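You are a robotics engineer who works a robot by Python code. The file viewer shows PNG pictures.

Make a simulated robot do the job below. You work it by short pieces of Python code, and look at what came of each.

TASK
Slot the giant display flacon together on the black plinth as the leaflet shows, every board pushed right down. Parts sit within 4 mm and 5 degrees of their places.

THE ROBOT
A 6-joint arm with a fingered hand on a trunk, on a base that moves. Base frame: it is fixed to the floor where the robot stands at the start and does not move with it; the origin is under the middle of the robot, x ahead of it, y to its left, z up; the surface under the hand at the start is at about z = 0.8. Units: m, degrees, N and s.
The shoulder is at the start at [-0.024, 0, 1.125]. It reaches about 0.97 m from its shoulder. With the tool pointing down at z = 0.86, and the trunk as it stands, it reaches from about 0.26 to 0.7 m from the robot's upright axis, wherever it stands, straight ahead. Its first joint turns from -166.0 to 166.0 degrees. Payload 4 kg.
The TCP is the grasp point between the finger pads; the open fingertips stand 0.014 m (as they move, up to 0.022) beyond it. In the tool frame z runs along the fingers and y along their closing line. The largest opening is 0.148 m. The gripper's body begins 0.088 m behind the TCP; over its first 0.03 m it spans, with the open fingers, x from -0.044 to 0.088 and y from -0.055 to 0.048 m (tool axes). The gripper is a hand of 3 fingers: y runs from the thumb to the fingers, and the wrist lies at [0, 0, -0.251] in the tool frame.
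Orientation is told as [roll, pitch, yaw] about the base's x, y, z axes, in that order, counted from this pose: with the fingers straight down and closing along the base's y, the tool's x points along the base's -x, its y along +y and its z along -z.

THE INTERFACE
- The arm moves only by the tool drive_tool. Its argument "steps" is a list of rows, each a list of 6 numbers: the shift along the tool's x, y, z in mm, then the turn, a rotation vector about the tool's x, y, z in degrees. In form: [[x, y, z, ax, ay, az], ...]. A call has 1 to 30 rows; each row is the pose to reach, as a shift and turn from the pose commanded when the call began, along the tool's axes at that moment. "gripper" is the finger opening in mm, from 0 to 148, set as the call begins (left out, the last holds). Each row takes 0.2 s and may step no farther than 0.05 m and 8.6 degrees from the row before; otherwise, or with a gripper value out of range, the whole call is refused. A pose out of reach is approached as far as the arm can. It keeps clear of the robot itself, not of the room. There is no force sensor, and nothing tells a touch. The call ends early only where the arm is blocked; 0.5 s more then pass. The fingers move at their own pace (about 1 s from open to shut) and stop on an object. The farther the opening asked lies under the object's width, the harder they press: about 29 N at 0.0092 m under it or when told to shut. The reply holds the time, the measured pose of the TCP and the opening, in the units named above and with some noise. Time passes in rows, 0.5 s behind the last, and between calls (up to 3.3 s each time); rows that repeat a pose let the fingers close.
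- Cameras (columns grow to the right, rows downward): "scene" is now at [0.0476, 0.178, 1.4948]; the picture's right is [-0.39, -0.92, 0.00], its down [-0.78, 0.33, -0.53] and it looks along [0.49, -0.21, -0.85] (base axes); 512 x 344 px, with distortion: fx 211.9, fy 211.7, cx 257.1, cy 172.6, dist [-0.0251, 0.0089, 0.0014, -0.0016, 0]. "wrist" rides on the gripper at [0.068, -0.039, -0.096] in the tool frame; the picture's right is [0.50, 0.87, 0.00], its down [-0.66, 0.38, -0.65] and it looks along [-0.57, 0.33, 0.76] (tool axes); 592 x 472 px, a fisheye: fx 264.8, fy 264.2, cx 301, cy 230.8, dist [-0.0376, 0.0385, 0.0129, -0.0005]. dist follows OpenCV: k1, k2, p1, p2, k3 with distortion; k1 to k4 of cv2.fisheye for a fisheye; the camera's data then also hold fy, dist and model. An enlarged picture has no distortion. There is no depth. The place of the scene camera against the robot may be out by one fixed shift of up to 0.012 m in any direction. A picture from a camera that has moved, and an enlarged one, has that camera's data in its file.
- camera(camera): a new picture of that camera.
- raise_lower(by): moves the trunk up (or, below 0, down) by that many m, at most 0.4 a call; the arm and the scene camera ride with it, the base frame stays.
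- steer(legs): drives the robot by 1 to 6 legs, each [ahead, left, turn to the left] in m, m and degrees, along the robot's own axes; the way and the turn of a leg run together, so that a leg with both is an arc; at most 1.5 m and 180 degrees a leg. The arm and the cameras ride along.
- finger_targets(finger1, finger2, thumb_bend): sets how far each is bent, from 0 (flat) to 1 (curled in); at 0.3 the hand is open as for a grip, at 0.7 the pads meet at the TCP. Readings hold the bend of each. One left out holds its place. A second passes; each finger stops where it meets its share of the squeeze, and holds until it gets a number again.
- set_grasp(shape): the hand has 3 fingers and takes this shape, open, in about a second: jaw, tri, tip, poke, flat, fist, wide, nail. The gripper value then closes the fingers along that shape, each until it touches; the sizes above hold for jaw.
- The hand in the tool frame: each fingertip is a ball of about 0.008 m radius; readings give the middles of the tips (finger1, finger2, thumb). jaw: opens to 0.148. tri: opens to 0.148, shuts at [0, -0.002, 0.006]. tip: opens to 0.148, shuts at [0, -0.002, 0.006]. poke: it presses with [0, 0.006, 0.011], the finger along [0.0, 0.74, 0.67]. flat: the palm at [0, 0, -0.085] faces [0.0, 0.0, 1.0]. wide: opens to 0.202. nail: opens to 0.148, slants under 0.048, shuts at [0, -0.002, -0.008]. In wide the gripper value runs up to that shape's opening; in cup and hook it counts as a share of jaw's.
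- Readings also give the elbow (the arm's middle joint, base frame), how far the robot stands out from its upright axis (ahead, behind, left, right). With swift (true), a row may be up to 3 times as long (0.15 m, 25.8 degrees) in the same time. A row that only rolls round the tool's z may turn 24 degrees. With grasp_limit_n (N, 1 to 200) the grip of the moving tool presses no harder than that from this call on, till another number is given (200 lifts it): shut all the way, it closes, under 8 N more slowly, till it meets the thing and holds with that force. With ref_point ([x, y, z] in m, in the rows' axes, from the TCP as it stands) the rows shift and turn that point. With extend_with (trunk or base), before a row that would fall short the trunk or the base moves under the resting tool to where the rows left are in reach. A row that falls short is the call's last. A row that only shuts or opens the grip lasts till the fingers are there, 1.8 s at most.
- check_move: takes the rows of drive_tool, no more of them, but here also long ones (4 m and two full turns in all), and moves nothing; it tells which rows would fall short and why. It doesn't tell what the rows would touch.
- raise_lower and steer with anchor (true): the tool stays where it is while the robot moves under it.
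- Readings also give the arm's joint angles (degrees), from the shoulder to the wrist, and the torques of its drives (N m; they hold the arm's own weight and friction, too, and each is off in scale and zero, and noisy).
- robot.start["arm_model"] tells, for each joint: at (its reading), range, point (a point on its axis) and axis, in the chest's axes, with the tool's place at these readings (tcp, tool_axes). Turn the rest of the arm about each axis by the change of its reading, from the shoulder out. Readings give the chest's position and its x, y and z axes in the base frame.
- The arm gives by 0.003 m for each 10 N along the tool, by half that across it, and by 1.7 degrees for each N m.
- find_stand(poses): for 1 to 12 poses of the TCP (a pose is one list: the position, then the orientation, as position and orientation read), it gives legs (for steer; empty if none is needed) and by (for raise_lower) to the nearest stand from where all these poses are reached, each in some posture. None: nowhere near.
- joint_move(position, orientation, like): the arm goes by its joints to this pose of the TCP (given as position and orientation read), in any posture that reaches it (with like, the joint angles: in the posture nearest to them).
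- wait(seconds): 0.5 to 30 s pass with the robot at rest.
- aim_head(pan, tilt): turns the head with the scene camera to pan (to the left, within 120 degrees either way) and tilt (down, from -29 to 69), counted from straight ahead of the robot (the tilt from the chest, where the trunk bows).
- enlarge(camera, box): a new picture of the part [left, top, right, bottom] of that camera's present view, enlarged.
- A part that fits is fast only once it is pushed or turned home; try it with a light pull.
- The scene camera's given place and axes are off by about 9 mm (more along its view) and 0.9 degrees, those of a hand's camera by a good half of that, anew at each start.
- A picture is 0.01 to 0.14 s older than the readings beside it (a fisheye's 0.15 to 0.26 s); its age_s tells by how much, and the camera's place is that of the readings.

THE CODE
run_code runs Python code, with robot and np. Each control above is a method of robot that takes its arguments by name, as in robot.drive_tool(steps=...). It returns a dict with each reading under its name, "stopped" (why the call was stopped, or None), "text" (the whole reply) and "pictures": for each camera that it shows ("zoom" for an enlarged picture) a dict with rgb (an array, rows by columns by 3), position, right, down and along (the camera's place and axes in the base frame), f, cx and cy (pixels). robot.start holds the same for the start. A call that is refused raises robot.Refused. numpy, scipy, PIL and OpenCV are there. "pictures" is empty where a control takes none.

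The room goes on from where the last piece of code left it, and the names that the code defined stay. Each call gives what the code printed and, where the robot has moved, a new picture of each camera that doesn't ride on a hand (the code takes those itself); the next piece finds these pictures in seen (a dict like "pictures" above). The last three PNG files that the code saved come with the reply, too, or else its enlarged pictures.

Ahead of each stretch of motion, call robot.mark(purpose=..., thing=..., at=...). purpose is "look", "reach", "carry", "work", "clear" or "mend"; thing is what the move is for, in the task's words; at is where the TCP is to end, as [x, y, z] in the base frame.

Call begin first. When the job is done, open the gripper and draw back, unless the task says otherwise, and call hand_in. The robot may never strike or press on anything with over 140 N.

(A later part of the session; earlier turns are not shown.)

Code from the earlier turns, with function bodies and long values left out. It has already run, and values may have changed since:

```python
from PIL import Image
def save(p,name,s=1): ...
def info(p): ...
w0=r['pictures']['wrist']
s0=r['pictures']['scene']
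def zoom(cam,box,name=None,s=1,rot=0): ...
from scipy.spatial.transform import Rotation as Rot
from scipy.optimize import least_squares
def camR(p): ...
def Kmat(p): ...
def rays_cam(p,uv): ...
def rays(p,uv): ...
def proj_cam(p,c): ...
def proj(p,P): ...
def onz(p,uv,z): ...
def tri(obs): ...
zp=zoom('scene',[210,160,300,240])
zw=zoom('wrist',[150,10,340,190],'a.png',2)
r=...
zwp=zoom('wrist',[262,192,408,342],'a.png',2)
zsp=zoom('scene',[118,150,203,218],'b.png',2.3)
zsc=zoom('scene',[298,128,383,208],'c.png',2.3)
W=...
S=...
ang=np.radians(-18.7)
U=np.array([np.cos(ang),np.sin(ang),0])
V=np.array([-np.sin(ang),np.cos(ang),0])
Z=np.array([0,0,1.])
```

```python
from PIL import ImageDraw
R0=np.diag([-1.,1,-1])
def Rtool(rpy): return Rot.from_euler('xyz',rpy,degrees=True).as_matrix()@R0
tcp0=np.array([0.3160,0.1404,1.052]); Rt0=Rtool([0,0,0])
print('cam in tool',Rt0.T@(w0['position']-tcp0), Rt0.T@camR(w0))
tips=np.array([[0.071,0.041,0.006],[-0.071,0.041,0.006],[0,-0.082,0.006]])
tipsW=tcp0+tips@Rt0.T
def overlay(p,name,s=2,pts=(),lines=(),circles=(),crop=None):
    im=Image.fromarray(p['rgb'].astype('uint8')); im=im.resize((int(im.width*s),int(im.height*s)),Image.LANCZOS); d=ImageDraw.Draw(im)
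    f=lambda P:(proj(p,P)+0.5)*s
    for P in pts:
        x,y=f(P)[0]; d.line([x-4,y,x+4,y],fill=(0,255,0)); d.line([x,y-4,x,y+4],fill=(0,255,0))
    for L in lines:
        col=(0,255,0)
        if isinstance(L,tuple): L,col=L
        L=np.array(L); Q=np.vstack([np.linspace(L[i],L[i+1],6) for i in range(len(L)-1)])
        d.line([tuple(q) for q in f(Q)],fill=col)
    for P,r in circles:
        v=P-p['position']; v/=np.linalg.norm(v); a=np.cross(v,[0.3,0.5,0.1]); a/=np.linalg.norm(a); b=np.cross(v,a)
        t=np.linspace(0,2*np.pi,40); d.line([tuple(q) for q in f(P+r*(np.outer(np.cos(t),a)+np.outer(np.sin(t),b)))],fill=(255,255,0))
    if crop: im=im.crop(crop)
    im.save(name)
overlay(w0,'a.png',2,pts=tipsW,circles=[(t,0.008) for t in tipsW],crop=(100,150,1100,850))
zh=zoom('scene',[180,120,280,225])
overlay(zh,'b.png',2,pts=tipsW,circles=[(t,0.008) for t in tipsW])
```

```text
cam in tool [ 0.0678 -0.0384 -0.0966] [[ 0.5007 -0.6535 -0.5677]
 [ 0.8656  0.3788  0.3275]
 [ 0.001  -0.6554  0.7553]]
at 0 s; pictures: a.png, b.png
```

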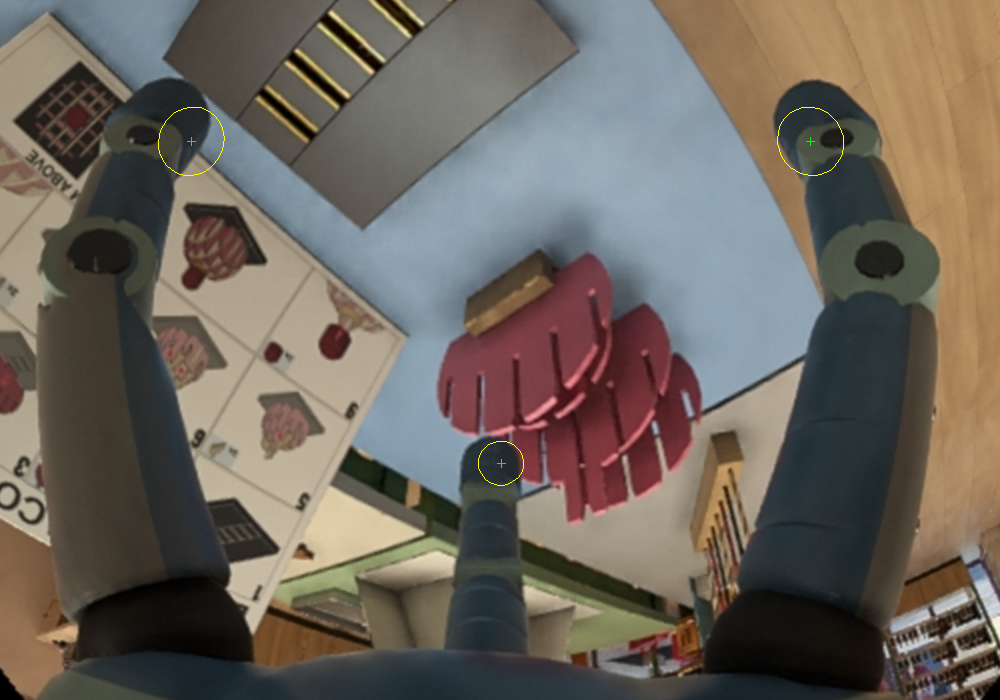

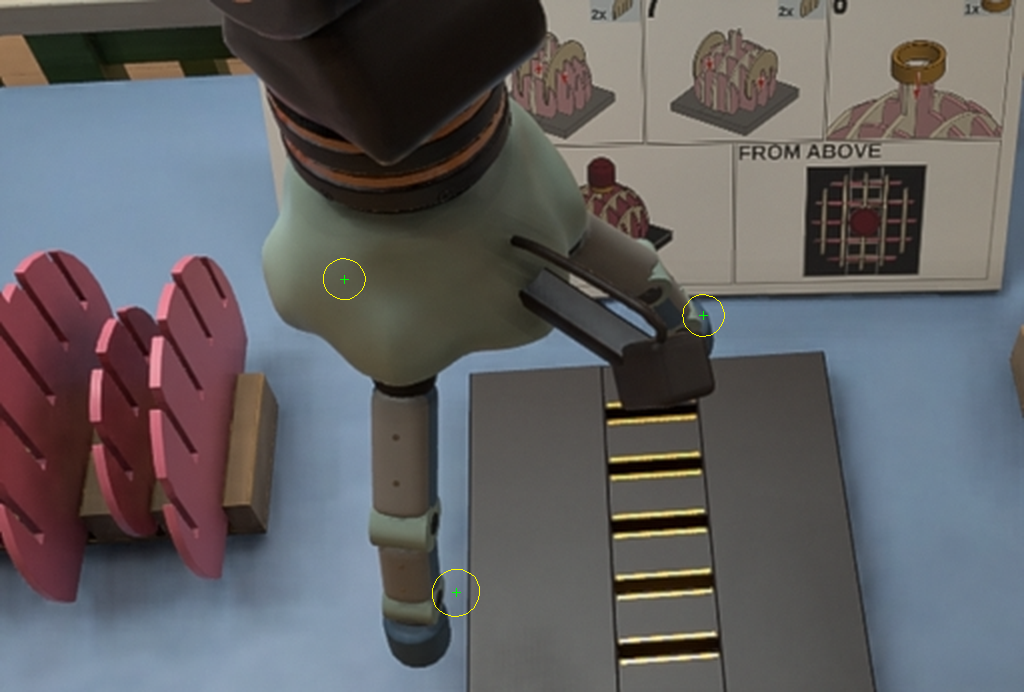

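```python
def corr(p,c):
    q=dict(p); R=camR(p); R2=R@Rot.from_rotvec(c[3:6]).as_matrix()
    q['position']=np.array(p['position'])+R@c[:3]; q['right'],q['down'],q['along']=R2.T; return q
def px(x,y,s): return np.array([x,y])/s-0.5
obsW=[px(*w,2) for w in W]; obsS=[px(*s,2.3) for s in S]
plW=[(px(663,1180,2)),(px(73,695,2)),(px(1118,773,2)),px(790,297,2),px(945,523,2)]
plS=[px(241,144,2),px(705,115,2),px(237,607,2),px(577,580,2),px(437,591,2)]
def rayres(p,uv,X):
    return (proj(p,X)[0]-uv)/p['f']
def res(x):
    cs_,cw_=x[:6],x[6:12]; zp_=x[12]; r=[]
    a=corr(zsp,cs_); b=corr(zwp,cw_)
    for i,(w,s) in enumerate(zip(obsW,obsS)):
        X,_=tri([(b,w),(a,s)]); r+=list(rayres(a,s,X)/0.002)+list(rayres(b,w,X)/0.002)
        if i==15: r.append((X[2]-0.8)/0.01); zt=X[2]
    a=corr(zp,cs_); b=corr(zw,cw_)
    for w,s in zip(plW,plS):
        r+=list((onz(a,s,zp_)-onz(b,w,zp_))[0,:2]/0.001)
    r.append((zp_-zt-0.018)/0.006)
    r+=list(rayres(corr(zh,cs_),px(418,630,2),tipsW[0])/0.008)
    b=corr(w0,cw_)
    for t,uv in zip(tipsW,[(810+100,120+150),(491+100,462+150),(178+100,120+150)]): r+=list(rayres(b,px(*uv,2),t)/0.02)
    r+=list(cs_[:3]/0.009)+list(cs_[3:]/0.011)+list(cw_[:3]/0.004)+list(cw_[3:]/0.006)
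    return np.array(r)
sol=least_squares(res,np.r_[np.zeros(12),0.82]); print(sol.x,sol.cost)
CS,CW=sol.x[:6],sol.x[6:12]
for w,s in zip(obsW,obsS):
    X,e=tri([(corr(zwp,CW),w),(corr(zsp,CS),s)]); print(X,round(X@U,4),round(X@V,4),e)
P=onz(corr(zw,CW),plW,sol.x[12]);print(P,P@U,P@V)
```

```text
[ 0.0069 -0.003   0.0064  0.0151  0.0048  0.0019  0.0013  0.0034  0.0025  0.0015  0.0034  0.001   0.8151] 7.055984363643583
[0.4192 0.2762 0.8584] 0.3085 0.396 [np.float64(0.3), np.float64(0.3)]
[0.4515 0.2644 0.8738] 0.3429 0.3952 [np.float64(0.2), np.float64(0.2)]
[0.4852 0.2535 0.8766] 0.3783 0.3957 [np.float64(0.1), np.float64(0.1)]
[0.5185 0.2423 0.873 ] 0.4134 0.3958 [np.float64(0.1), np.float64(0.1)]
[0.551  0.2311 0.8591] 0.4478 0.3956 [np.float64(0.1), np.float64(0.1)]
[0.4427 0.3455 0.865 ] 0.3086 0.4692 [np.float64(0.1), np.float64(0.1)]
[0.4759 0.3343 0.8773] 0.3436 0.4692 [np.float64(0.1), np.float64(0.1)]
[0.4921 0.3276 0.9822] 0.3611 0.4681 [np.float64(1.3), np.float64(1.3)]
[0.5027 0.324  0.9824] 0.3722 0.468 [np.float64(0.5), np.float64(0.5)]
[0.5107 0.3202 0.984 ] 0.381 0.467 [np.float64(0.2), np.float64(0.2)]
[0.5227 0.3173 0.9812] 0.3933 0.4682 [np.float64(0.3), np.float64(0.3)]
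[0.4146 0.2775 0.8153] 0.3038 0.3958 [np.float64(0.3), np.float64(0.3)]
[0.4307 0.3495 0.8163] 0.2959 0.4691 [np.float64(0.3), np.float64(0.3)]
[0.4403 0.2513 0.832 ] 0.3365 0.3792 [np.float64(0.3), np.float64(0.3)]
[0.5169 0.2248 0.8316] 0.4175 0.3787 [np.float64(0.1), np.float64(0.1)]
[0.4418 0.2517 0.7958] 0.3378 0.3801 [np.float64(0.0), np.float64(0.0)]
[[ 0.4818  0.1183  0.8151]
 [ 0.416  -0.074   0.8151]
 [ 0.2886  0.1836  0.8151]
 [ 0.2477  0.0628  0.8151]
 [ 0.2648  0.113   0.8151]] [0.4184 0.4178 0.2145 0.2145 0.2146] [0.2665 0.0632 0.2664 0.1389 0.1919]
at 0 s; pictures: none, as the robot has not moved
```

```python
TA=-18.7
M=np.c_[U,V,Z]   # table frame -> base
def B(u,v,z): return M@np.array([u,v,z])
def T(P): return np.array(P)@M
def Ry(yaw): return Rtool([0,0,TA+yaw])
cmd={'p':tcp0.copy(),'R':Rt0.copy()}
CAMt=Rt0.T@(w0['position']-tcp0); CAMR=Rt0.T@camR(w0)
def toolpose(p):
    R=camR(p)@CAMR.T; return p['position']-R@CAMt,R
def plan(wps,v=0.04,w=8.0,blend=0.03,ramp=2.5,start=None):
    p0,Rs=(cmd['p'],cmd['R']) if start is None else start
    Q=[np.zeros(6)]; 
    for p,R in wps:
        Q.append(np.r_[Rs.T@(np.array(p)-p0),Rot.from_matrix(Rs.T@R).as_rotvec(degrees=True)])
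    Q=np.array(Q); D=[Q[0]]
    for i in range(1,len(Q)-1):
        a,b,c=Q[i-1:i+2]; la=np.linalg.norm((b-a)[:3]); lc=np.linalg.norm((c-b)[:3])
        fa=min(0.5,blend/max(la,1e-6)); fc=min(0.5,blend/max(lc,1e-6)); s=b+(a-b)*fa; e=b+(c-b)*fc
        for t in np.linspace(0,1,12): D.append((1-t)**2*s+2*t*(1-t)*b+t*t*e)
    D.append(Q[-1]); D=np.array(D); d=np.diff(D,axis=0)
    ds=np.maximum(np.linalg.norm(d[:,:3],axis=1)/v,np.linalg.norm(d[:,3:],axis=1)/w)+1e-9; S_=np.r_[0,np.cumsum(ds)]
    n=1
    while True:
        k=np.arange(n)+0.5; sp=np.minimum(1,np.minimum(k,n-k)/ramp)
        if sp.sum()>=S_[-1]: break
        n+=1
    s=np.cumsum(sp)/sp.sum()*S_[-1]
    rows=np.array([np.interp(s,S_,D[:,j]) for j in range(6)]).T; rows[:,:3]*=1000
    return rows
LOG=[]
def drive(rows,**kw):
    rows=np.array(rows,float)
    r=robot.drive_tool(steps=np.round(rows,3).tolist(),**kw); LOG.append(r)
    cmd['p']=cmd['p']+cmd['R']@rows[-1,:3]/1000; cmd['R']=cmd['R']@Rot.from_rotvec(rows[-1,3:],degrees=True).as_matrix()
    print('t',r['t'],'stopped',r['stopped'],'pos',T(r['position']),'cmd',T(cmd['p']),'ori',r['orientation'],'w',r['gripper_width'],'q',r['joint angles'],'tq',r['joint torques'])
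    if r['stopped']: print(r['text'])
    return r
def go(wps,v=0.04,w=8.0,blend=0.03,ramp=2.5,**kw): return drive(plan(wps,v,w,blend,ramp),**kw)
def chk(wps):
    rows=[np.r_[cmd['R'].T@(np.array(p)-cmd['p'])*1000,Rot.from_matrix(cmd['R'].T@R).as_rotvec(degrees=True)].tolist() for p,R in wps]
    print(robot.check_move(steps=rows)['text'])
a=corr(s0,CS); b=corr(w0,CW)
print('leaflet bottom',T(onz(b,[px(508,486,2),px(148,163,2)],0.797)),T(onz(a,px(609,328,2),0.797)))
zl=zoom('scene',[220,80,330,180])
print('ring on leaflet',T(tri([(corr(zl,CS),px(312,171,1)),(b,px(62,339,2))])[0]), 'step3',T(tri([(corr(zl,CS),px(217,92,1)),(b,px(98,530,2))])[0]),'4x',T(tri([(corr(zl,CS),px(273,135,1)),(b,px(75,420,2))])[0]))
chk([(B(.378,.475,1.04),Ry(0)),(B(.378,.475,.94),Ry(0)),(B(.378,.475,1.08),Ry(0)),(B(.316,.165,1.06),Ry(-90)),(B(.316,.165,.94),Ry(-90))])
chk([(B(.316,.165,1.06),Ry(-90)),(B(.246,.165,1.0),Ry(-90)),(B(.246,.165,.88),Ry(-90))])
chk([(B(.316,.165,1.06),Ry(90)),(B(.386,.165,1.0),Ry(90)),(B(.386,.165,.88),Ry(90))])
chk([(B(.378,.55,1.12),Ry(0)),(B(.316,.165,1.13),Ry(0)),(B(.35,-.2,1.13),Ry(0)),(B(.35,-.2,.9),Ry(0))])
```

```text
leaflet bottom [[ 0.489   0.3736  0.797 ]
 [ 0.4664 -0.0541  0.797 ]] [[ 0.4669 -0.0527  0.797 ]]
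ring on leaflet [0.5391 0.0022 0.9207] step3 [0.5858 0.1031 0.9951] 4x [0.5714 0.0422 0.9454]
every row is in reach
fingertips at the last pose, as now bent (base frame): [[0.414, 0.109, 0.934], [0.368, -0.025, 0.934], [0.274, 0.081, 0.934]]
every row is in reach
fingertips at the last pose, as now bent (base frame): [[0.347, 0.131, 0.874], [0.302, -0.003, 0.874], [0.208, 0.104, 0.874]]
every row is in reach
fingertips at the last pose, as now bent (base frame): [[0.357, -0.022, 0.874], [0.402, 0.113, 0.874], [0.496, 0.006, 0.874]]
would fall short: row 1 (row 1: the arm is stretched; short by 0.004 m and 0.0 degrees; another posture of the arm reaches the last pose; with extend_with the robot looks for a place from which the rows are in reach)
fingertips at the last pose, as now bent (base frame): [[0.213, -0.24, 0.894], [0.348, -0.286, 0.894], [0.241, -0.379, 0.894]]
at 0 s; pictures: scene, 023_zoom.png
```

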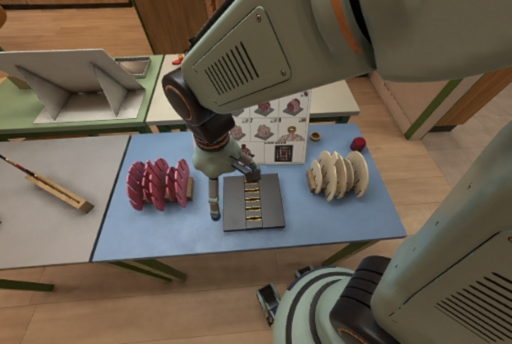

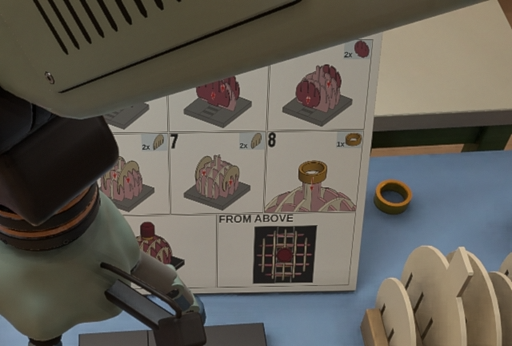

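```python
robot.mark(purpose='reach',thing='pink neck board',at=B(.378,.475,.94).tolist())
r=go([(B(.378,.475,1.035),Ry(0))],gripper=36)
print(r['fingertips'],r['bend'],r['chest position'],r['pictures'].keys())
w1=robot.camera(camera='wrist')['pictures']['wrist']; save(w1,'a.png',2)
tp,tR=toolpose(w1); print(T(tp),Rot.from_matrix(tR@cmd['R'].T).as_rotvec(degrees=True))
```

```text
t 2.5 stopped None pos [0.3777 0.473  1.035 ] cmd [0.378 0.475 1.035] ori [-0.1, 0.0, -18.6] w 0.0334 q [-32.8, 38.0, 0.0, 65.2, -4.4, 70.5, -37.3] tq [-1.17, -21.24, 0.62, -6.42, 0.06, -0.03, 0.05]
[[0.0177, 0.01, 0.0039], [-0.0169, 0.0094, 0.0044], [0.0003, -0.023, 0.0049]] [0.65, 0.65, 0.6] [-0.0538, -0.0002, 1.1307] dict_keys([])
[0.3778 0.4734 1.0352] [-0.1678  0.1863  0.0243]
at 2 s; pictures: scene, a.png
```

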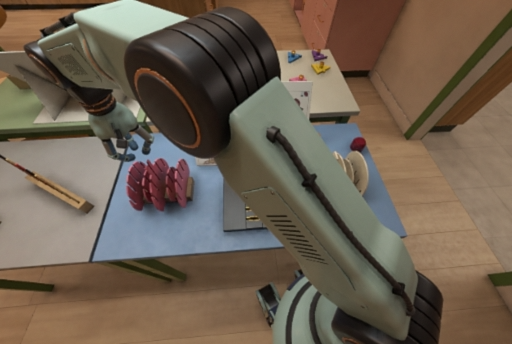

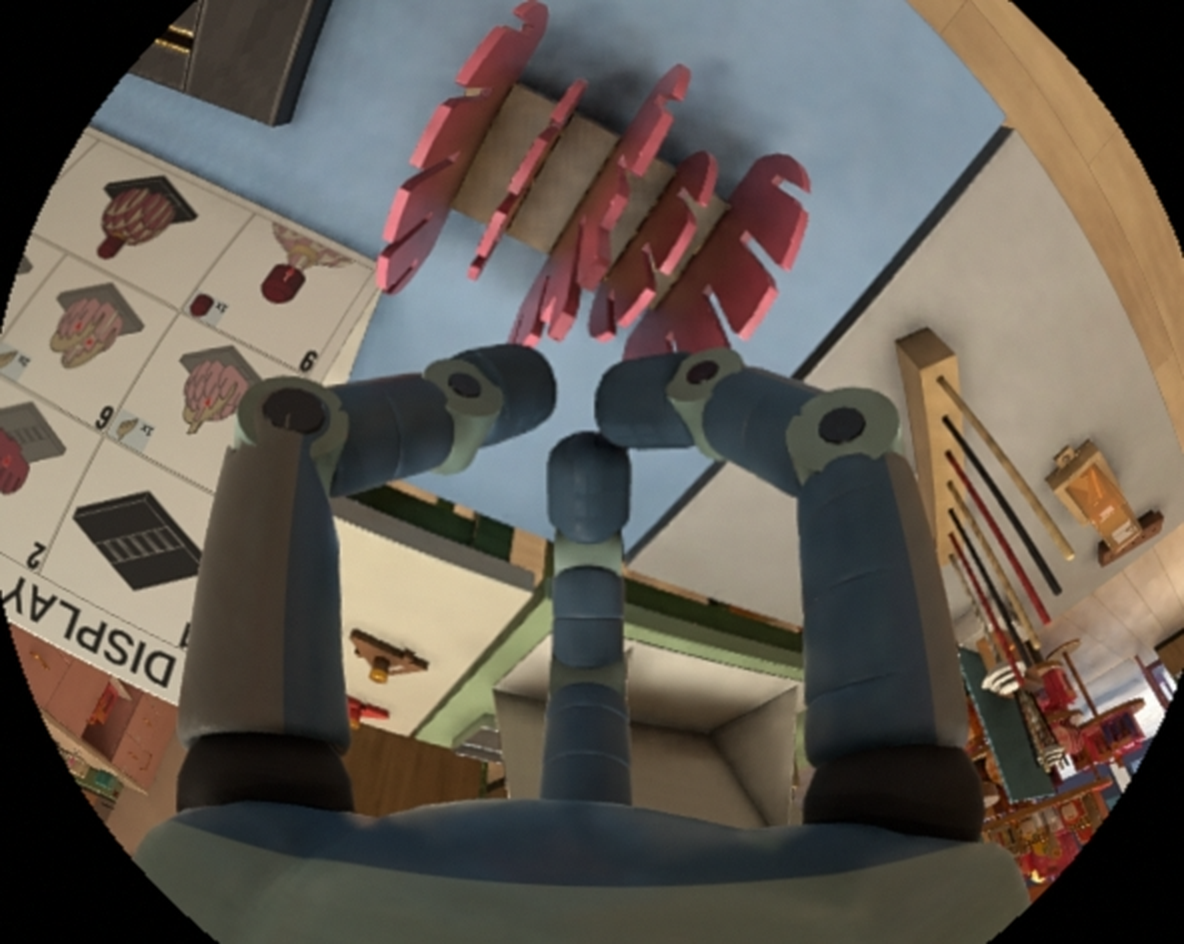

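```python
w1=robot.camera(camera='wrist')['pictures']['wrist']
tp1,tR1=toolpose(w1); print(T(tp1),Rot.from_matrix(tR1@cmd['R'].T).as_rotvec(degrees=True))
z1=zoom('wrist',[180,0,415,190],'a.png',2); print(info(z1))
zs1=zoom('scene',[85,95,170,170],'b.png',2); print(info(zs1))
save(w1,'c.png',2)
```

```text
[0.3778 0.4734 1.0352] [-0.1678  0.1863  0.0243]
{'position': array([0.4334, 0.3129, 1.1321]), 'right': array([-0.1972,  0.9803, -0.0032]), 'down': array([0.7425, 0.1515, 0.6526]), 'along': array([ 0.6402,  0.1262, -0.7578]), 'f': 447.0, 'cx': 306.2, 'cy': 623.5, 'age_s': 0.158}
{'position': array([0.0477, 0.1779, 1.4948]), 'right': array([-0.3917, -0.9201,  0.    ]), 'down': array([-0.7813,  0.3326, -0.5282]), 'along': array([ 0.486 , -0.2069, -0.8491]), 'f': 960.2, 'cx': 848.0, 'cy': 357.5, 'age_s': 0.023}
at 2 s; pictures: a.png, b.png, c.png
```

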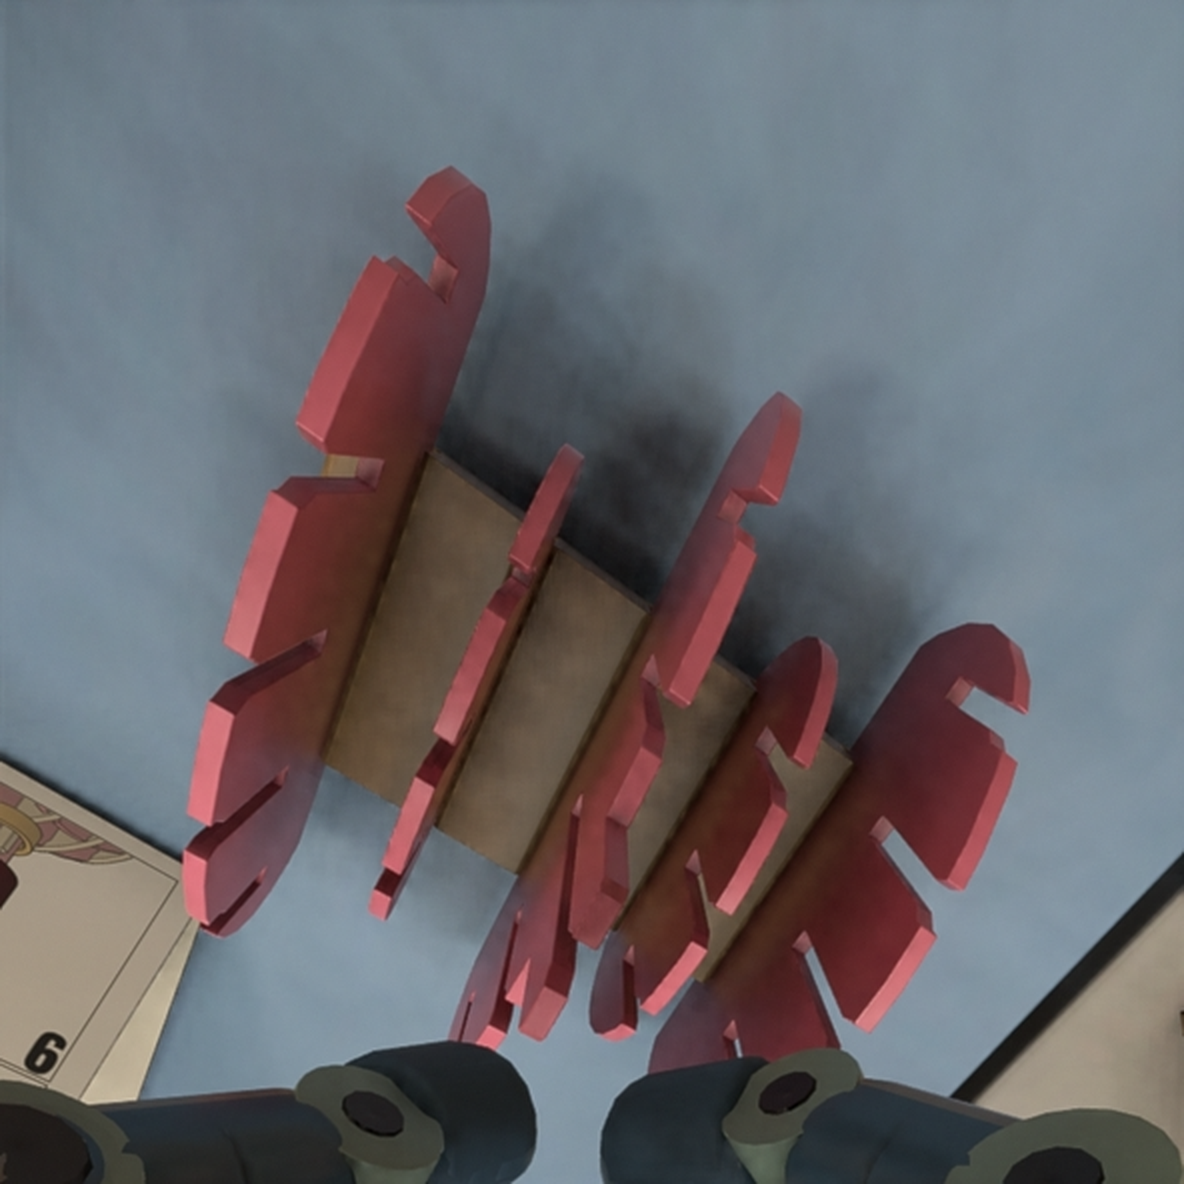

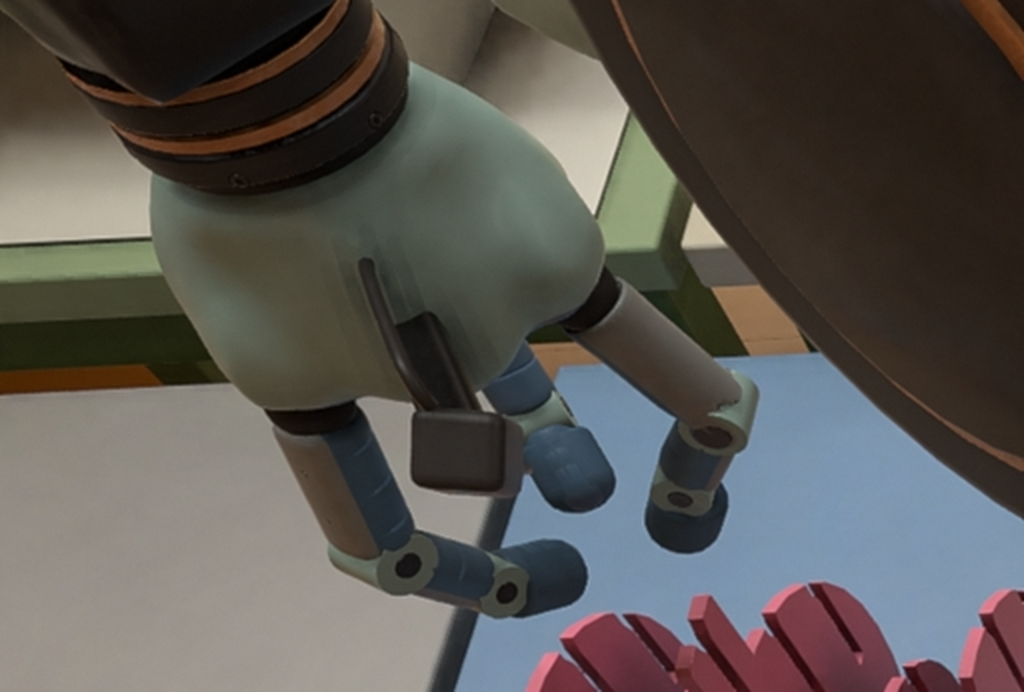

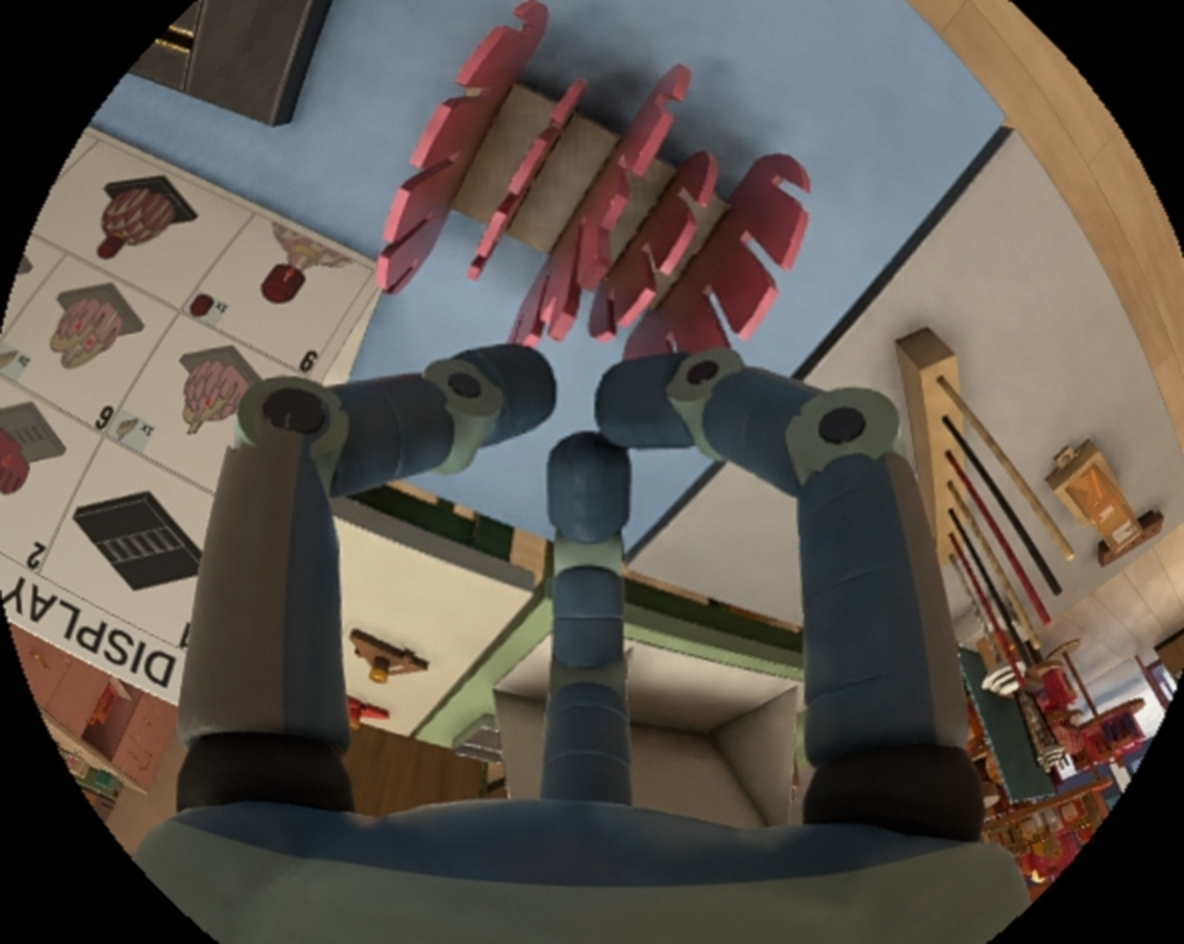

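```python
OBS={}
def add(name,*o):
    OBS.setdefault(name,[]).extend(o)
def oW(p,x,y,s=2,sig=1.0): return ('w',p,px(x,y,s),sig)
def oS(p,x,y,s=2.3,sig=1.0): return ('s',p,px(x,y,s),sig)
tbl={
'mR2f-':((297,427),(537,552),(777,376)),'mR2f+':((322,444),(553,565),(759,377)),
'mR3n-':((273,490),(494,597),(777,335)),'mR3n+':((298,505),(510,609),(758,337)),
'mR3f-':((223,642),(389,675),(783,247)),'mR3f+':((248,659),(404,688),(764,248)),
'mR4n-':((210,700),(347,700),(788,217)),'mR4n+':((233,714),(361,713),(771,218)),
'mR4f-':((188,812),(249,726),(803,153)),'mR5n-':((184,850),(214,730),(813,132)),'mR5n+':((206,863),(227,741),(796,133)),
'mR2n-':((374,256),(636,410),(785,495)),
'mL2n-':((1002,754),(1020,773),(219,533)),'mL2n+':((1017,763),(1032,782),(200,535)),
'mL2f-':((948,882),(942,895),(207,413)),'mL2f+':((962,891),(954,903),(188,414)),
'mL3n-':((920,925),(905,930),(208,371)),'mL3n+':((936,936),(918,938),(189,372)),
'mL3f-':((856,1023),(814,990),(221,282)),'mL3f+':((870,1032),(826,998),(202,283)),
'N2n-':((736,540),(857,653),(489,494)),'N2n+':((756,551),(872,663),(470,496)),
'N2f-':((669,695),(762,775),(481,379)),
'sR2n-':((486,607),(595,582),(671,395)),'sR2n+':((506,619),(610,594),(653,397)),
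'sR2f-':((433,732),(501,662),(674,305)),'sR2f+':((454,745),(516,674),(656,306)),
'Ntop_ff-':((519,1031),(558,1079),(452,111)),'Ntop_ff+':((541,1041),(573,1092),(431,111)),
}
for k,(a,b,c) in tbl.items(): add(k,oW(z1,*a),oW(zwp,*b),oS(zsp,*c))
for i,(w,s) in enumerate(zip(W,S)):
    if i not in (10,): add('old%d'%i,oW(zwp,*w,sig=1.5),oS(zsp,*s,sig=1.5))
for i,(w,s) in enumerate(zip(plW,plS)): add('pl%d'%i,('w',zw,w,1),('s',zp,s,1))
add('pl0',oW(w1,274,125))
add('thM',oW(w1,293,410),oS(zs1,713,437,2)); add('thD',oW(w1,465,386),oS(zs1,679,498,2))
add('f1M',oW(w1,842,425),oS(zs1,408,565,2)); add('f1D',oW(w1,702,374),oS(zs1,507,593,2))
def bundle(x0,extra=None):
    names=list(OBS); 
    def cam(o,x): return corr(o[1],x[:6] if o[0]=='s' else x[6:12])
    P0=np.array([tri([(cam(o,x0),o[2]) for o in OBS[n]])[0] for n in names])
    groups={}
    for i,n in enumerate(names):
        for o in OBS[n]: groups.setdefault(id(o[1]),[o,[],[],[]]); g=groups[id(o[1])]; g[1].append(i); g[2].append(o[2]); g[3].append(o[3])
    def f(x):
        P=x[12:].reshape(-1,3); r=[]
        for o,idx,uv,sg in groups.values():
            r+=list(((proj(cam(o,x),P[idx])-np.array(uv))/(0.7*np.array(sg))[:,None]).ravel())
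        r+=list(x[:3]/0.009)+list(x[3:6]/0.011)+list(x[6:9]/0.004)+list(x[9:12]/0.006)
        if extra: r+=list(extra(dict(zip(names,P)),x))
        return np.array(r)
    s=least_squares(f,np.r_[x0,P0.ravel()],loss='soft_l1')
    C=np.linalg.inv(s.jac.T@s.jac); print('cost',s.cost,len(s.fun),'\n',s.x[:12],'\n',np.sqrt(np.diag(C))[:12])
    return s.x[:6],s.x[6:12],dict(zip(names,s.x[12:].reshape(-1,3)))
def extra(P,x):
    zs=np.array([P['pl%d'%i][2] for i in range(5)]); r=list((zs-zs.mean())/0.0003)
    for a,b in (('mR3n-','mL3n-'),('mR3f-','mL3f-'),('mR2f-','mL2f-'),('mR3f-','mR4n-'),('mR2f-','mR5n-')): r.append((P[a][2]-P[b][2])/0.001)
    t={k:tR1.T@(P[k]-tp1) for k in ('thM','f1M')}
    # side caps: mirror about the camera's plane (-30 deg)
    n=np.array([0.5,0.866,0]); r.append((t['thM']@n+t['f1M']@n)/0.002)
    r.append((t['thM'][0]-0.0095)/0.002)
    return r
CS,CW,PT=bundle(np.r_[CS,CW],extra)
for k,v in PT.items(): print(k,T(v) if k[:2] not in('th','f1') else tR1.T@(v-tp1))
```

```text
cost 42.21555320471232 296 
 [ 0.0077 -0.0054  0.0138  0.0082  0.001  -0.006   0.004   0.0042  0.0016  0.0089  0.0083 -0.0043] 
 [0.0033 0.0038 0.0044 0.0053 0.0034 0.0028 0.0012 0.0039 0.0038 0.002  0.0039 0.0039]
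mR2f- [0.3311 0.3921 0.9343]
mR2f+ [0.331  0.3965 0.9345]
mR3n- [0.3405 0.3921 0.9391]
mR3n+ [0.3402 0.3964 0.9393]
mR3f- [0.3643 0.3919 0.944 ]
mR3f+ [0.3645 0.3965 0.9441]
mR4n- [0.3743 0.3922 0.9441]
mR4n+ [0.3744 0.3965 0.9444]
mR4f- [0.3981 0.3921 0.9386]
mR5n- [0.4077 0.3922 0.9348]
mR5n+ [0.4082 0.3968 0.9345]
mR2n- [0.3064 0.3919 0.9157]
mL2n- [0.3062 0.5365 0.9146]
mL2n+ [0.3057 0.5408 0.9149]
mL2f- [0.3305 0.5362 0.9342]
mL2f+ [0.3302 0.5404 0.9344]
mL3n- [0.34   0.5354 0.9391]
mL3n+ [0.3399 0.5402 0.9389]
mL3f- [0.3636 0.5359 0.9439]
mL3f+ [0.3635 0.5404 0.944 ]
N2n- [0.3063 0.4635 0.9261]
N2n+ [0.3057 0.4677 0.9265]
N2f- [0.3314 0.4643 0.9416]
sR2n- [0.3403 0.4278 0.9126]
sR2n+ [0.3399 0.4323 0.913 ]
sR2f- [0.3643 0.428  0.9197]
sR2f+ [0.3642 0.4328 0.9198]
Ntop_ff- [0.385  0.4643 0.9836]
Ntop_ff+ [0.3845 0.4686 0.9847]
old0 [0.3015 0.3924 0.8643]
old1 [0.3352 0.392  0.8792]
old2 [0.3699 0.3928 0.8815]
old3 [0.4045 0.3933 0.8775]
old4 [0.4384 0.3935 0.8634]
old5 [0.3012 0.4644 0.8701]
old6 [0.3354 0.4647 0.8818]
old7 [0.3517 0.4635 0.9845]
old8 [0.364  0.4637 0.9852]
old9 [0.3722 0.4627 0.9865]
old11 [0.2968 0.3923 0.8216]
old12 [0.2887 0.4644 0.8221]
old13 [0.3291 0.3763 0.838 ]
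old14 [0.4088 0.3767 0.8364]
old15 [0.3302 0.3773 0.8018]
pl0 [0.4078 0.2657 0.8247]
pl1 [0.4093 0.0679 0.8247]
pl2 [0.2099 0.2645 0.8246]
pl3 [0.2109 0.14   0.8247]
pl4 [0.2106 0.1917 0.8247]
thM [ 0.0095 -0.0528 -0.0407]
thD [ 0.0042 -0.0285 -0.0091]
f1M [ 0.0472  0.0203 -0.0387]
f1D [0.0265 0.0173 0.0021]
at 2 s; pictures: none, as the robot has not moved
```

```python
robot.mark(purpose='reach',thing='pink neck board',at=B(.3695,.4722,.946).tolist())
r=go([(B(.3695,.4732,1.005),Ry(0)),(B(.3695,.4722,.946),Ry(0))],v=0.02,blend=0.012)
print(r['fingertips'],r['bend'])
w2=robot.camera(camera='wrist')['pictures']['wrist']
tp2,tR2=toolpose(w2); print(T(tp2),Rot.from_matrix(tR2@cmd['R'].T).as_rotvec(degrees=True))
z2=zoom('wrist',[220,130,380,290]); print(info(z2))
tw=tp2+np.array(r['fingertips'])@tR2.T
overlay(corr(z2,CW),'a.png',2,pts=list(tw)+[PT[k] for k in PT if k[0]=='N' or k in('old7','old8','old9')],circles=[(t,0.008) for t in tw])
save(w2,'b.png',1.5)
```

```text
t 4.3 stopped None pos [0.3689 0.4704 0.9473] cmd [0.3695 0.4722 0.946 ] ori [-0.1, 0.0, -18.6] w 0.0361 q [-32.7, 41.9, 0.0, 73.3, -4.9, 58.6, -36.4] tq [-0.86, -22.3, 0.51, -6.11, 0.08, -0.08, 0.0]
[[0.022, 0.0126, 0.0058], [-0.0223, 0.0136, 0.006], [0.0001, -0.0268, 0.0055]] [0.6, 0.6, 0.6]
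[0.3688 0.4707 0.9456] [-0.0218  0.0702  0.0802]
{'position': array([0.4238, 0.3129, 1.0423]), 'right': array([-0.1981,  0.9802, -0.0011]), 'down': array([0.741 , 0.1506, 0.6544]), 'along': array([ 0.6416,  0.1288, -0.7561]), 'f': 894.2, 'cx': 299.9, 'cy': 377.2, 'age_s': 0.153}
at 4 s; pictures: scene, a.png, b.png
```

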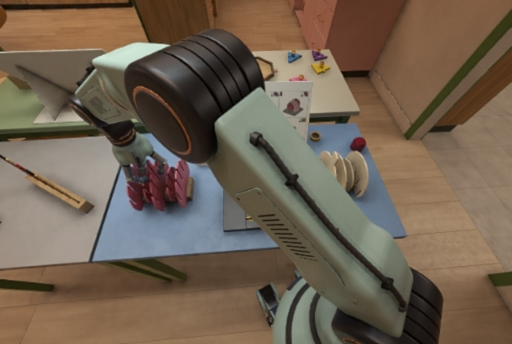

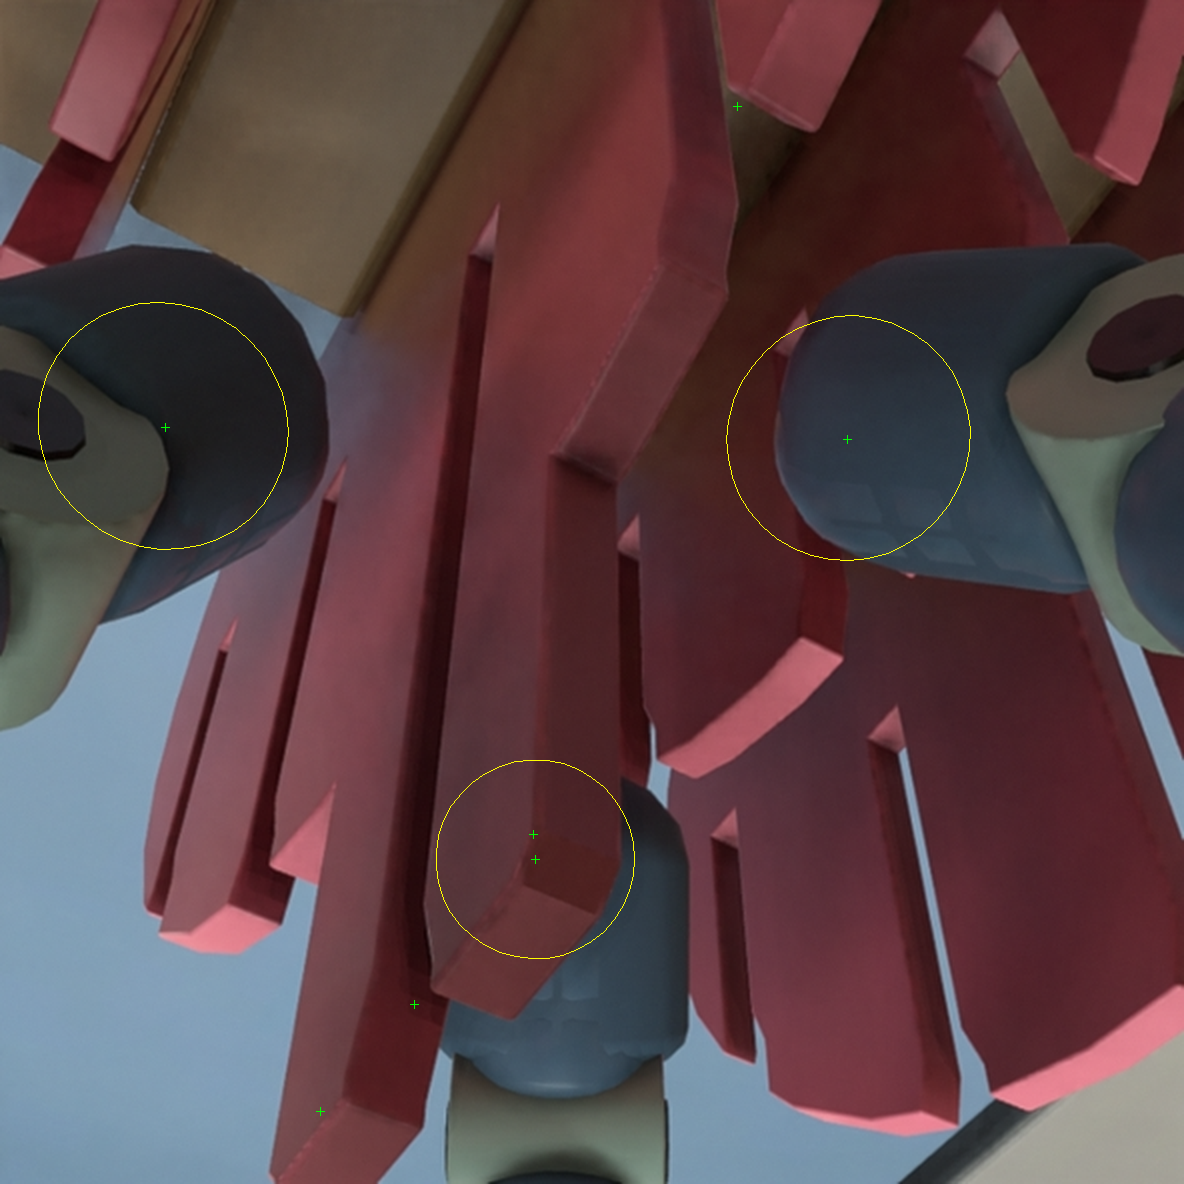

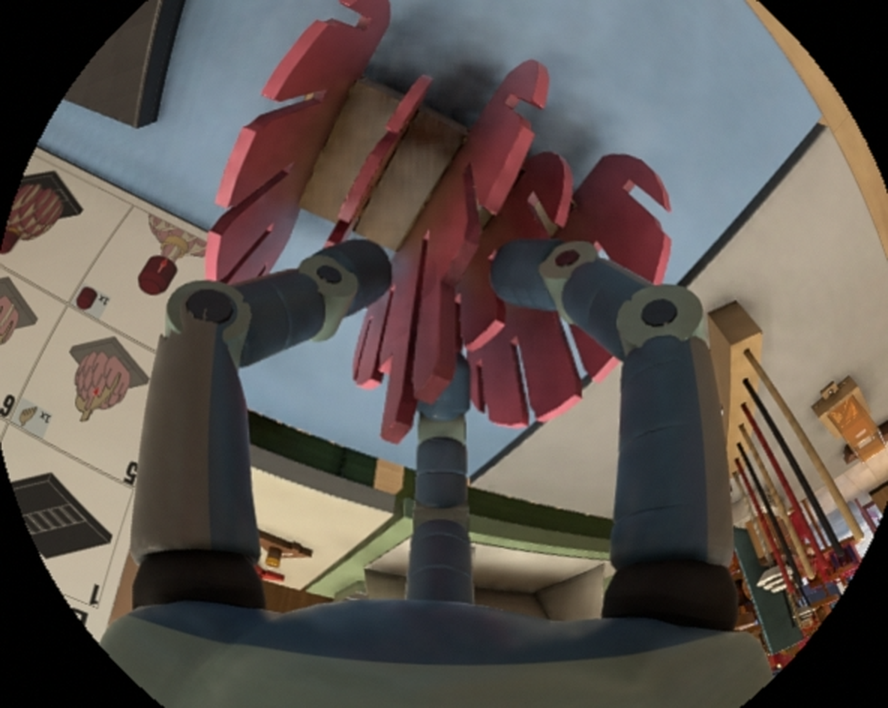

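```python
add('N2f-',oW(z2,728,88,sig=2)); add('N2f+',oW(z2,816,131,sig=2),oW(z1,689,707),oS(zsp,461,380))
add('sR2f-',oW(z2,50,132,sig=2)); add('sR2f+',oW(z2,113,162,sig=2)); add('mL3f-',oW(z2,992,1093,sig=2)); add('mL3f+',oW(z2,1030,1111,sig=2))
add('Ntop_ff-',oW(z2,272,1180,sig=3))
add('Ntop_nf-',oW(z2,432,990,sig=2),oW(zwp,651,1049),oS(zsp,434,176)); add('Ntop_nf+',oW(z2,514,1019,sig=2),oW(zwp,665,1061),oS(zsp,414,175))
add('Ntop_fn-',oW(z2,345,1100,sig=2),oW(zwp,610,1068),oS(zsp,443,141))
add('Ntop_nn-',oW(z2,521,882,sig=2),oW(zwp,700,1034),oS(zsp,426,206))
for k in ('old7','old8','old9','thM','thD','f1M','f1D'): OBS.pop(k)
tipT=np.array([[0.0226,0.013,0.0058],[-0.0226,0.013,0.0058],[0,-0.026,0.0058]])
def extra(P,x):
    zs=np.array([P['pl%d'%i][2] for i in range(5)]); r=list((zs-zs.mean())/0.0003)
    for a,b in (('mR3n-','mL3n-'),('mR3f-','mL3f-'),('mR2f-','mL2f-'),('mR3f-','mR4n-'),('mR2f-','mR5n-')): r.append((P[a][2]-P[b][2])/0.001)
    c=corr(z2,x[6:12]); t=tipT.copy(); t[:,:2]*=28/26; t[:,2]-=0.0005
    uv=proj(c,tp2+t@tR2.T)-np.array([px(930,415,2),px(565,900,2),px(175,410,2)])
    r+=[(uv[0,0]+uv[2,0])/2/3,uv[1,0]/3,uv[0,1]/10,uv[1,1]/10,uv[2,1]/10]
    return r
CS,CW,PT=bundle(np.r_[CS,CW],extra)
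for k,v in PT.items():
    if k[0] in 'Np' or k[:3] in('mR3','mL3','sR2'): print(k,T(v),tR2.T@(v-tp2))
```

```text
cost 376.7200318685647 313 
 [ 0.0101 -0.0094  0.0137  0.0035  0.0006 -0.0067  0.0011  0.0051  0.0007  0.0132  0.0126 -0.0022] 
 [0.0027 0.0025 0.0036 0.0033 0.0029 0.0022 0.0005 0.0012 0.0035 0.0007 0.0019 0.002 ]
mR3n- [0.3409 0.3899 0.9398] [ 0.0279 -0.0808  0.0059]
mR3n+ [0.3406 0.3942 0.94  ] [ 0.0282 -0.0765  0.0057]
mR3f- [0.3648 0.3897 0.9446] [ 0.0041 -0.081   0.0011]
mR3f+ [0.365  0.3943 0.9447] [ 0.0039 -0.0764  0.001 ]
mL3n- [0.3404 0.5335 0.9394] [0.0283 0.0629 0.0061]
mL3n+ [0.3403 0.5384 0.9393] [0.0284 0.0678 0.0063]
mL3f- [0.3644 0.5338 0.9444] [0.0043 0.0631 0.0012]
mL3f+ [0.3644 0.5385 0.9443] [0.0043 0.0679 0.0013]
N2n- [0.3066 0.4614 0.927 ] [ 0.0622 -0.0092  0.0187]
N2n+ [0.306  0.4655 0.9273] [ 0.0628 -0.005   0.0184]
N2f- [0.3317 0.4613 0.9427] [ 0.0371 -0.0093  0.0029]
sR2n- [0.3405 0.4257 0.9133] [ 0.0283 -0.0449  0.0324]
sR2n+ [0.3402 0.4301 0.9137] [ 0.0286 -0.0405  0.032 ]
sR2f- [0.365  0.4267 0.9194] [ 0.0038 -0.044   0.0262]
sR2f+ [0.3647 0.4313 0.9197] [ 0.0041 -0.0394  0.0259]
Ntop_ff- [0.3858 0.4625 0.9835] [-0.017  -0.0082 -0.038 ]
Ntop_ff+ [0.3853 0.4666 0.9849] [-0.0165 -0.0042 -0.0393]
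pl0 [0.4077 0.2638 0.825 ] [-0.0388 -0.2068  0.1207]
pl1 [0.4094 0.0662 0.825 ] [-0.0402 -0.4044  0.1208]
pl2 [0.2101 0.2626 0.825 ] [ 0.1589 -0.2078  0.1209]
pl3 [0.2112 0.1379 0.8251] [ 0.1579 -0.3325  0.121 ]
pl4 [0.2109 0.1897 0.825 ] [ 0.1582 -0.2807  0.1209]
N2f+ [0.3312 0.4666 0.9427] [ 0.0376 -0.004   0.0029]
Ntop_nf- [0.3648 0.462  0.9851] [ 0.004  -0.0087 -0.0395]
Ntop_nf+ [0.3649 0.4667 0.9851] [ 0.0039 -0.004  -0.0395]
Ntop_fn- [0.3737 0.4616 0.9859] [-0.0049 -0.0091 -0.0403]
Ntop_nn- [0.3548 0.4615 0.9865] [ 0.014  -0.0092 -0.0409]
at 4 s; pictures: none, as the robot has not moved
```

```python
def showres(th=1.5):
    for n in OBS:
        for o in OBS[n]:
            e=proj(corr(o[1],CS if o[0]=='s' else CW),PT[n])[0]-o[2]
            if np.linalg.norm(e)>th: print(n,o[0],round(o[1]['f']),e)
showres()
```

```text
mR2n- w 927 [ 1.6951 -0.0691]
mL3f- w 894 [137.5217 -88.7329]
mL3f+ w 894 [140.037  -87.8861]
N2n- w 927 [ 1.597  -0.2028]
N2f- w 447 [-2.242  -1.2613]
N2f- w 894 [3.3076 2.1051]
sR2f- w 447 [1.9655 1.3648]
sR2f- w 894 [-1.8667 -0.9407]
sR2f+ w 447 [1.5887 0.6613]
sR2f+ w 894 [-2.2356 -0.4138]
Ntop_ff- w 894 [-0.7006  5.4185]
Ntop_nf+ w 894 [-0.2142  2.34  ]
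Ntop_nf+ w 927 [ 0.3398 -1.7049]
Ntop_fn- s 1068 [-0.6893  1.5258]
at 4 s; pictures: none, as the robot has not moved
```

```python
for k in('mL3f-','mL3f+'): OBS[k]=[o for o in OBS[k] if o[1] is not z2]
OBS['Ntop_ff-']=[o for o in OBS['Ntop_ff-'] if o[1] is not z2]
add('mL2f-',oW(z2,992,1093,sig=2)); add('mL2f+',oW(z2,1030,1111,sig=2))
CS,CW,PT=bundle(np.r_[CS,CW],extra); showres()
for k,v in PT.items():
    if k[0] in 'Np' or k[:3] in('mR3','mL3','sR2'): print(k,T(v),tR2.T@(v-tp2))
```

```text
cost 839.68638830988 311 
 [ 0.01   -0.0092  0.0137  0.004   0.0006 -0.0071  0.0011  0.0051  0.0005  0.0129  0.0122 -0.0027] 
 [0.0027 0.0025 0.0036 0.0034 0.0029 0.0022 0.0005 0.0012 0.0035 0.0008 0.002  0.0021]
mR2n- w 927 [ 1.6677 -0.0657]
mL2f- w 447 [-1.4782  0.3071]
mL2f- w 894 [ 280.3073 -270.9823]
mL2f+ w 927 [-1.5252  0.132 ]
mL2f+ w 894 [ 282.9136 -268.6666]
N2n- w 927 [ 1.5716 -0.2044]
N2f- w 447 [-2.2017 -1.3125]
N2f- w 894 [2.9224 2.3004]
sR2f- w 447 [2.0004 1.321 ]
sR2f- w 894 [-2.1621 -0.8011]
sR2f+ w 447 [1.613  0.6071]
sR2f+ w 894 [-2.5664 -0.2958]
Ntop_nf+ w 894 [-0.2397  2.3954]
Ntop_nf+ w 927 [ 0.3369 -1.8851]
Ntop_fn- s 1068 [-0.7296  1.5745]
mR3n- [0.3409 0.3898 0.9399] [ 0.0279 -0.0808  0.0058]
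mR3n+ [0.3406 0.3941 0.9402] [ 0.0282 -0.0765  0.0055]
mR3f- [0.3648 0.3897 0.9447] [ 0.0041 -0.081   0.001 ]
mR3f+ [0.365  0.3943 0.9448] [ 0.0039 -0.0764  0.0008]
mL3n- [0.3403 0.5334 0.9396] [0.0283 0.0628 0.006 ]
mL3n+ [0.3402 0.5384 0.9394] [0.0284 0.0677 0.0062]
mL3f- [0.3641 0.534  0.9443] [0.0045 0.0634 0.0013]
mL3f+ [0.364  0.5386 0.9443] [0.0046 0.0679 0.0013]
N2n- [0.3066 0.4613 0.9271] [ 0.0622 -0.0093  0.0186]
N2n+ [0.306  0.4655 0.9274] [ 0.0627 -0.0051  0.0183]
N2f- [0.3317 0.4612 0.9428] [ 0.0371 -0.0094  0.0028]
sR2n- [0.3405 0.4256 0.9134] [ 0.0282 -0.045   0.0322]
sR2n+ [0.3402 0.4301 0.9138] [ 0.0286 -0.0406  0.0318]
sR2f- [0.3649 0.4266 0.9196] [ 0.0038 -0.044   0.0261]
sR2f+ [0.3647 0.4312 0.9199] [ 0.0041 -0.0394  0.0258]
Ntop_ff- [0.3857 0.4623 0.984 ] [-0.0169 -0.0085 -0.0384]
Ntop_ff+ [0.3852 0.4665 0.985 ] [-0.0164 -0.0042 -0.0394]
pl0 [0.4078 0.2637 0.8253] [-0.0388 -0.2069  0.1204]
pl1 [0.4095 0.0662 0.8253] [-0.0403 -0.4045  0.1206]
pl2 [0.2102 0.2625 0.8253] [ 0.1588 -0.2079  0.1206]
pl3 [0.2113 0.1378 0.8253] [ 0.1578 -0.3325  0.1207]
pl4 [0.211  0.1896 0.8253] [ 0.1581 -0.2808  0.1207]
N2f+ [0.3312 0.4666 0.9428] [ 0.0376 -0.0041  0.0029]
Ntop_nf- [0.3648 0.462  0.9852] [ 0.004  -0.0087 -0.0396]
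Ntop_nf+ [0.3649 0.4667 0.9852] [ 0.0039 -0.004  -0.0396]
Ntop_fn- [0.3737 0.4616 0.986 ] [-0.0049 -0.0091 -0.0404]
Ntop_nn- [0.3547 0.4615 0.9866] [ 0.0141 -0.0091 -0.041 ]
at 4 s; pictures: none, as the robot has not moved
```

```python
for k in('mL2f-','mL2f+'): OBS[k]=[o for o in OBS[k] if o[1] is not z2]
CS,CW,PT=bundle(np.r_[CS,CW],extra)
r=drive([[-0.5,-2.4,0,0,0,0]])
r=drive([[0,0,0,0,0,0]],gripper=0)
print(r['fingertips'],r['bend'])
w3=robot.camera(camera='wrist')['pictures']['wrist']
tp3,tR3=toolpose(w3); print(T(tp3),Rot.from_matrix(tR3@cmd['R'].T).as_rotvec(degrees=True))
z3=zoom('wrist',[220,130,380,290]); z3b=zoom('wrist',[200,10,440,300])
tw=tp3+np.array(r['fingertips'])@tR3.T
overlay(corr(z3,CW),'a.png',1.5,pts=list(tw)+[PT[k] for k in PT if k[0]=='N' or k in('old7','old8','old9')],circles=[(t,0.008) for t in tw])
save(z3b,'b.png',2)
```

```text
cost 50.174923652226774 307 
 [ 0.0111 -0.0109  0.0145  0.0005 -0.0014 -0.006   0.0008  0.0051  0.001   0.0137  0.0143 -0.0003] 
 [0.0027 0.0024 0.0037 0.0033 0.0029 0.0022 0.0005 0.0012 0.0036 0.0007 0.0019 0.002 ]
t 4.9 stopped None pos [0.3703 0.4693 0.9459] cmd [0.37   0.4698 0.946 ] ori [-0.1, 0.0, -18.6] w 0.0361 q [-32.5, 41.8, 0.0, 73.6, -4.9, 58.3, -36.5] tq [-0.77, -22.35, 0.62, -5.77, 0.04, -0.08, 0.0]
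t 6.4 stopped None pos [0.3701 0.4694 0.9458] cmd [0.37   0.4698 0.946 ] ori [-0.1, 0.0, -18.6] w 0.0036 q [-32.6, 41.8, 0.0, 73.6, -4.9, 58.3, -36.5] tq [-1.0, -22.0, 0.77, -6.38, 0.01, -0.01, 0.02]
[[0.0059, 0.0027, 0.0055], [-0.0041, 0.0016, 0.0047], [-0.0001, -0.009, 0.005]] [0.71, 0.71, 0.68]
[0.3696 0.4683 0.9441] [-0.0393  0.1187 -0.0085]
at 6 s; pictures: scene, a.png, b.png
```

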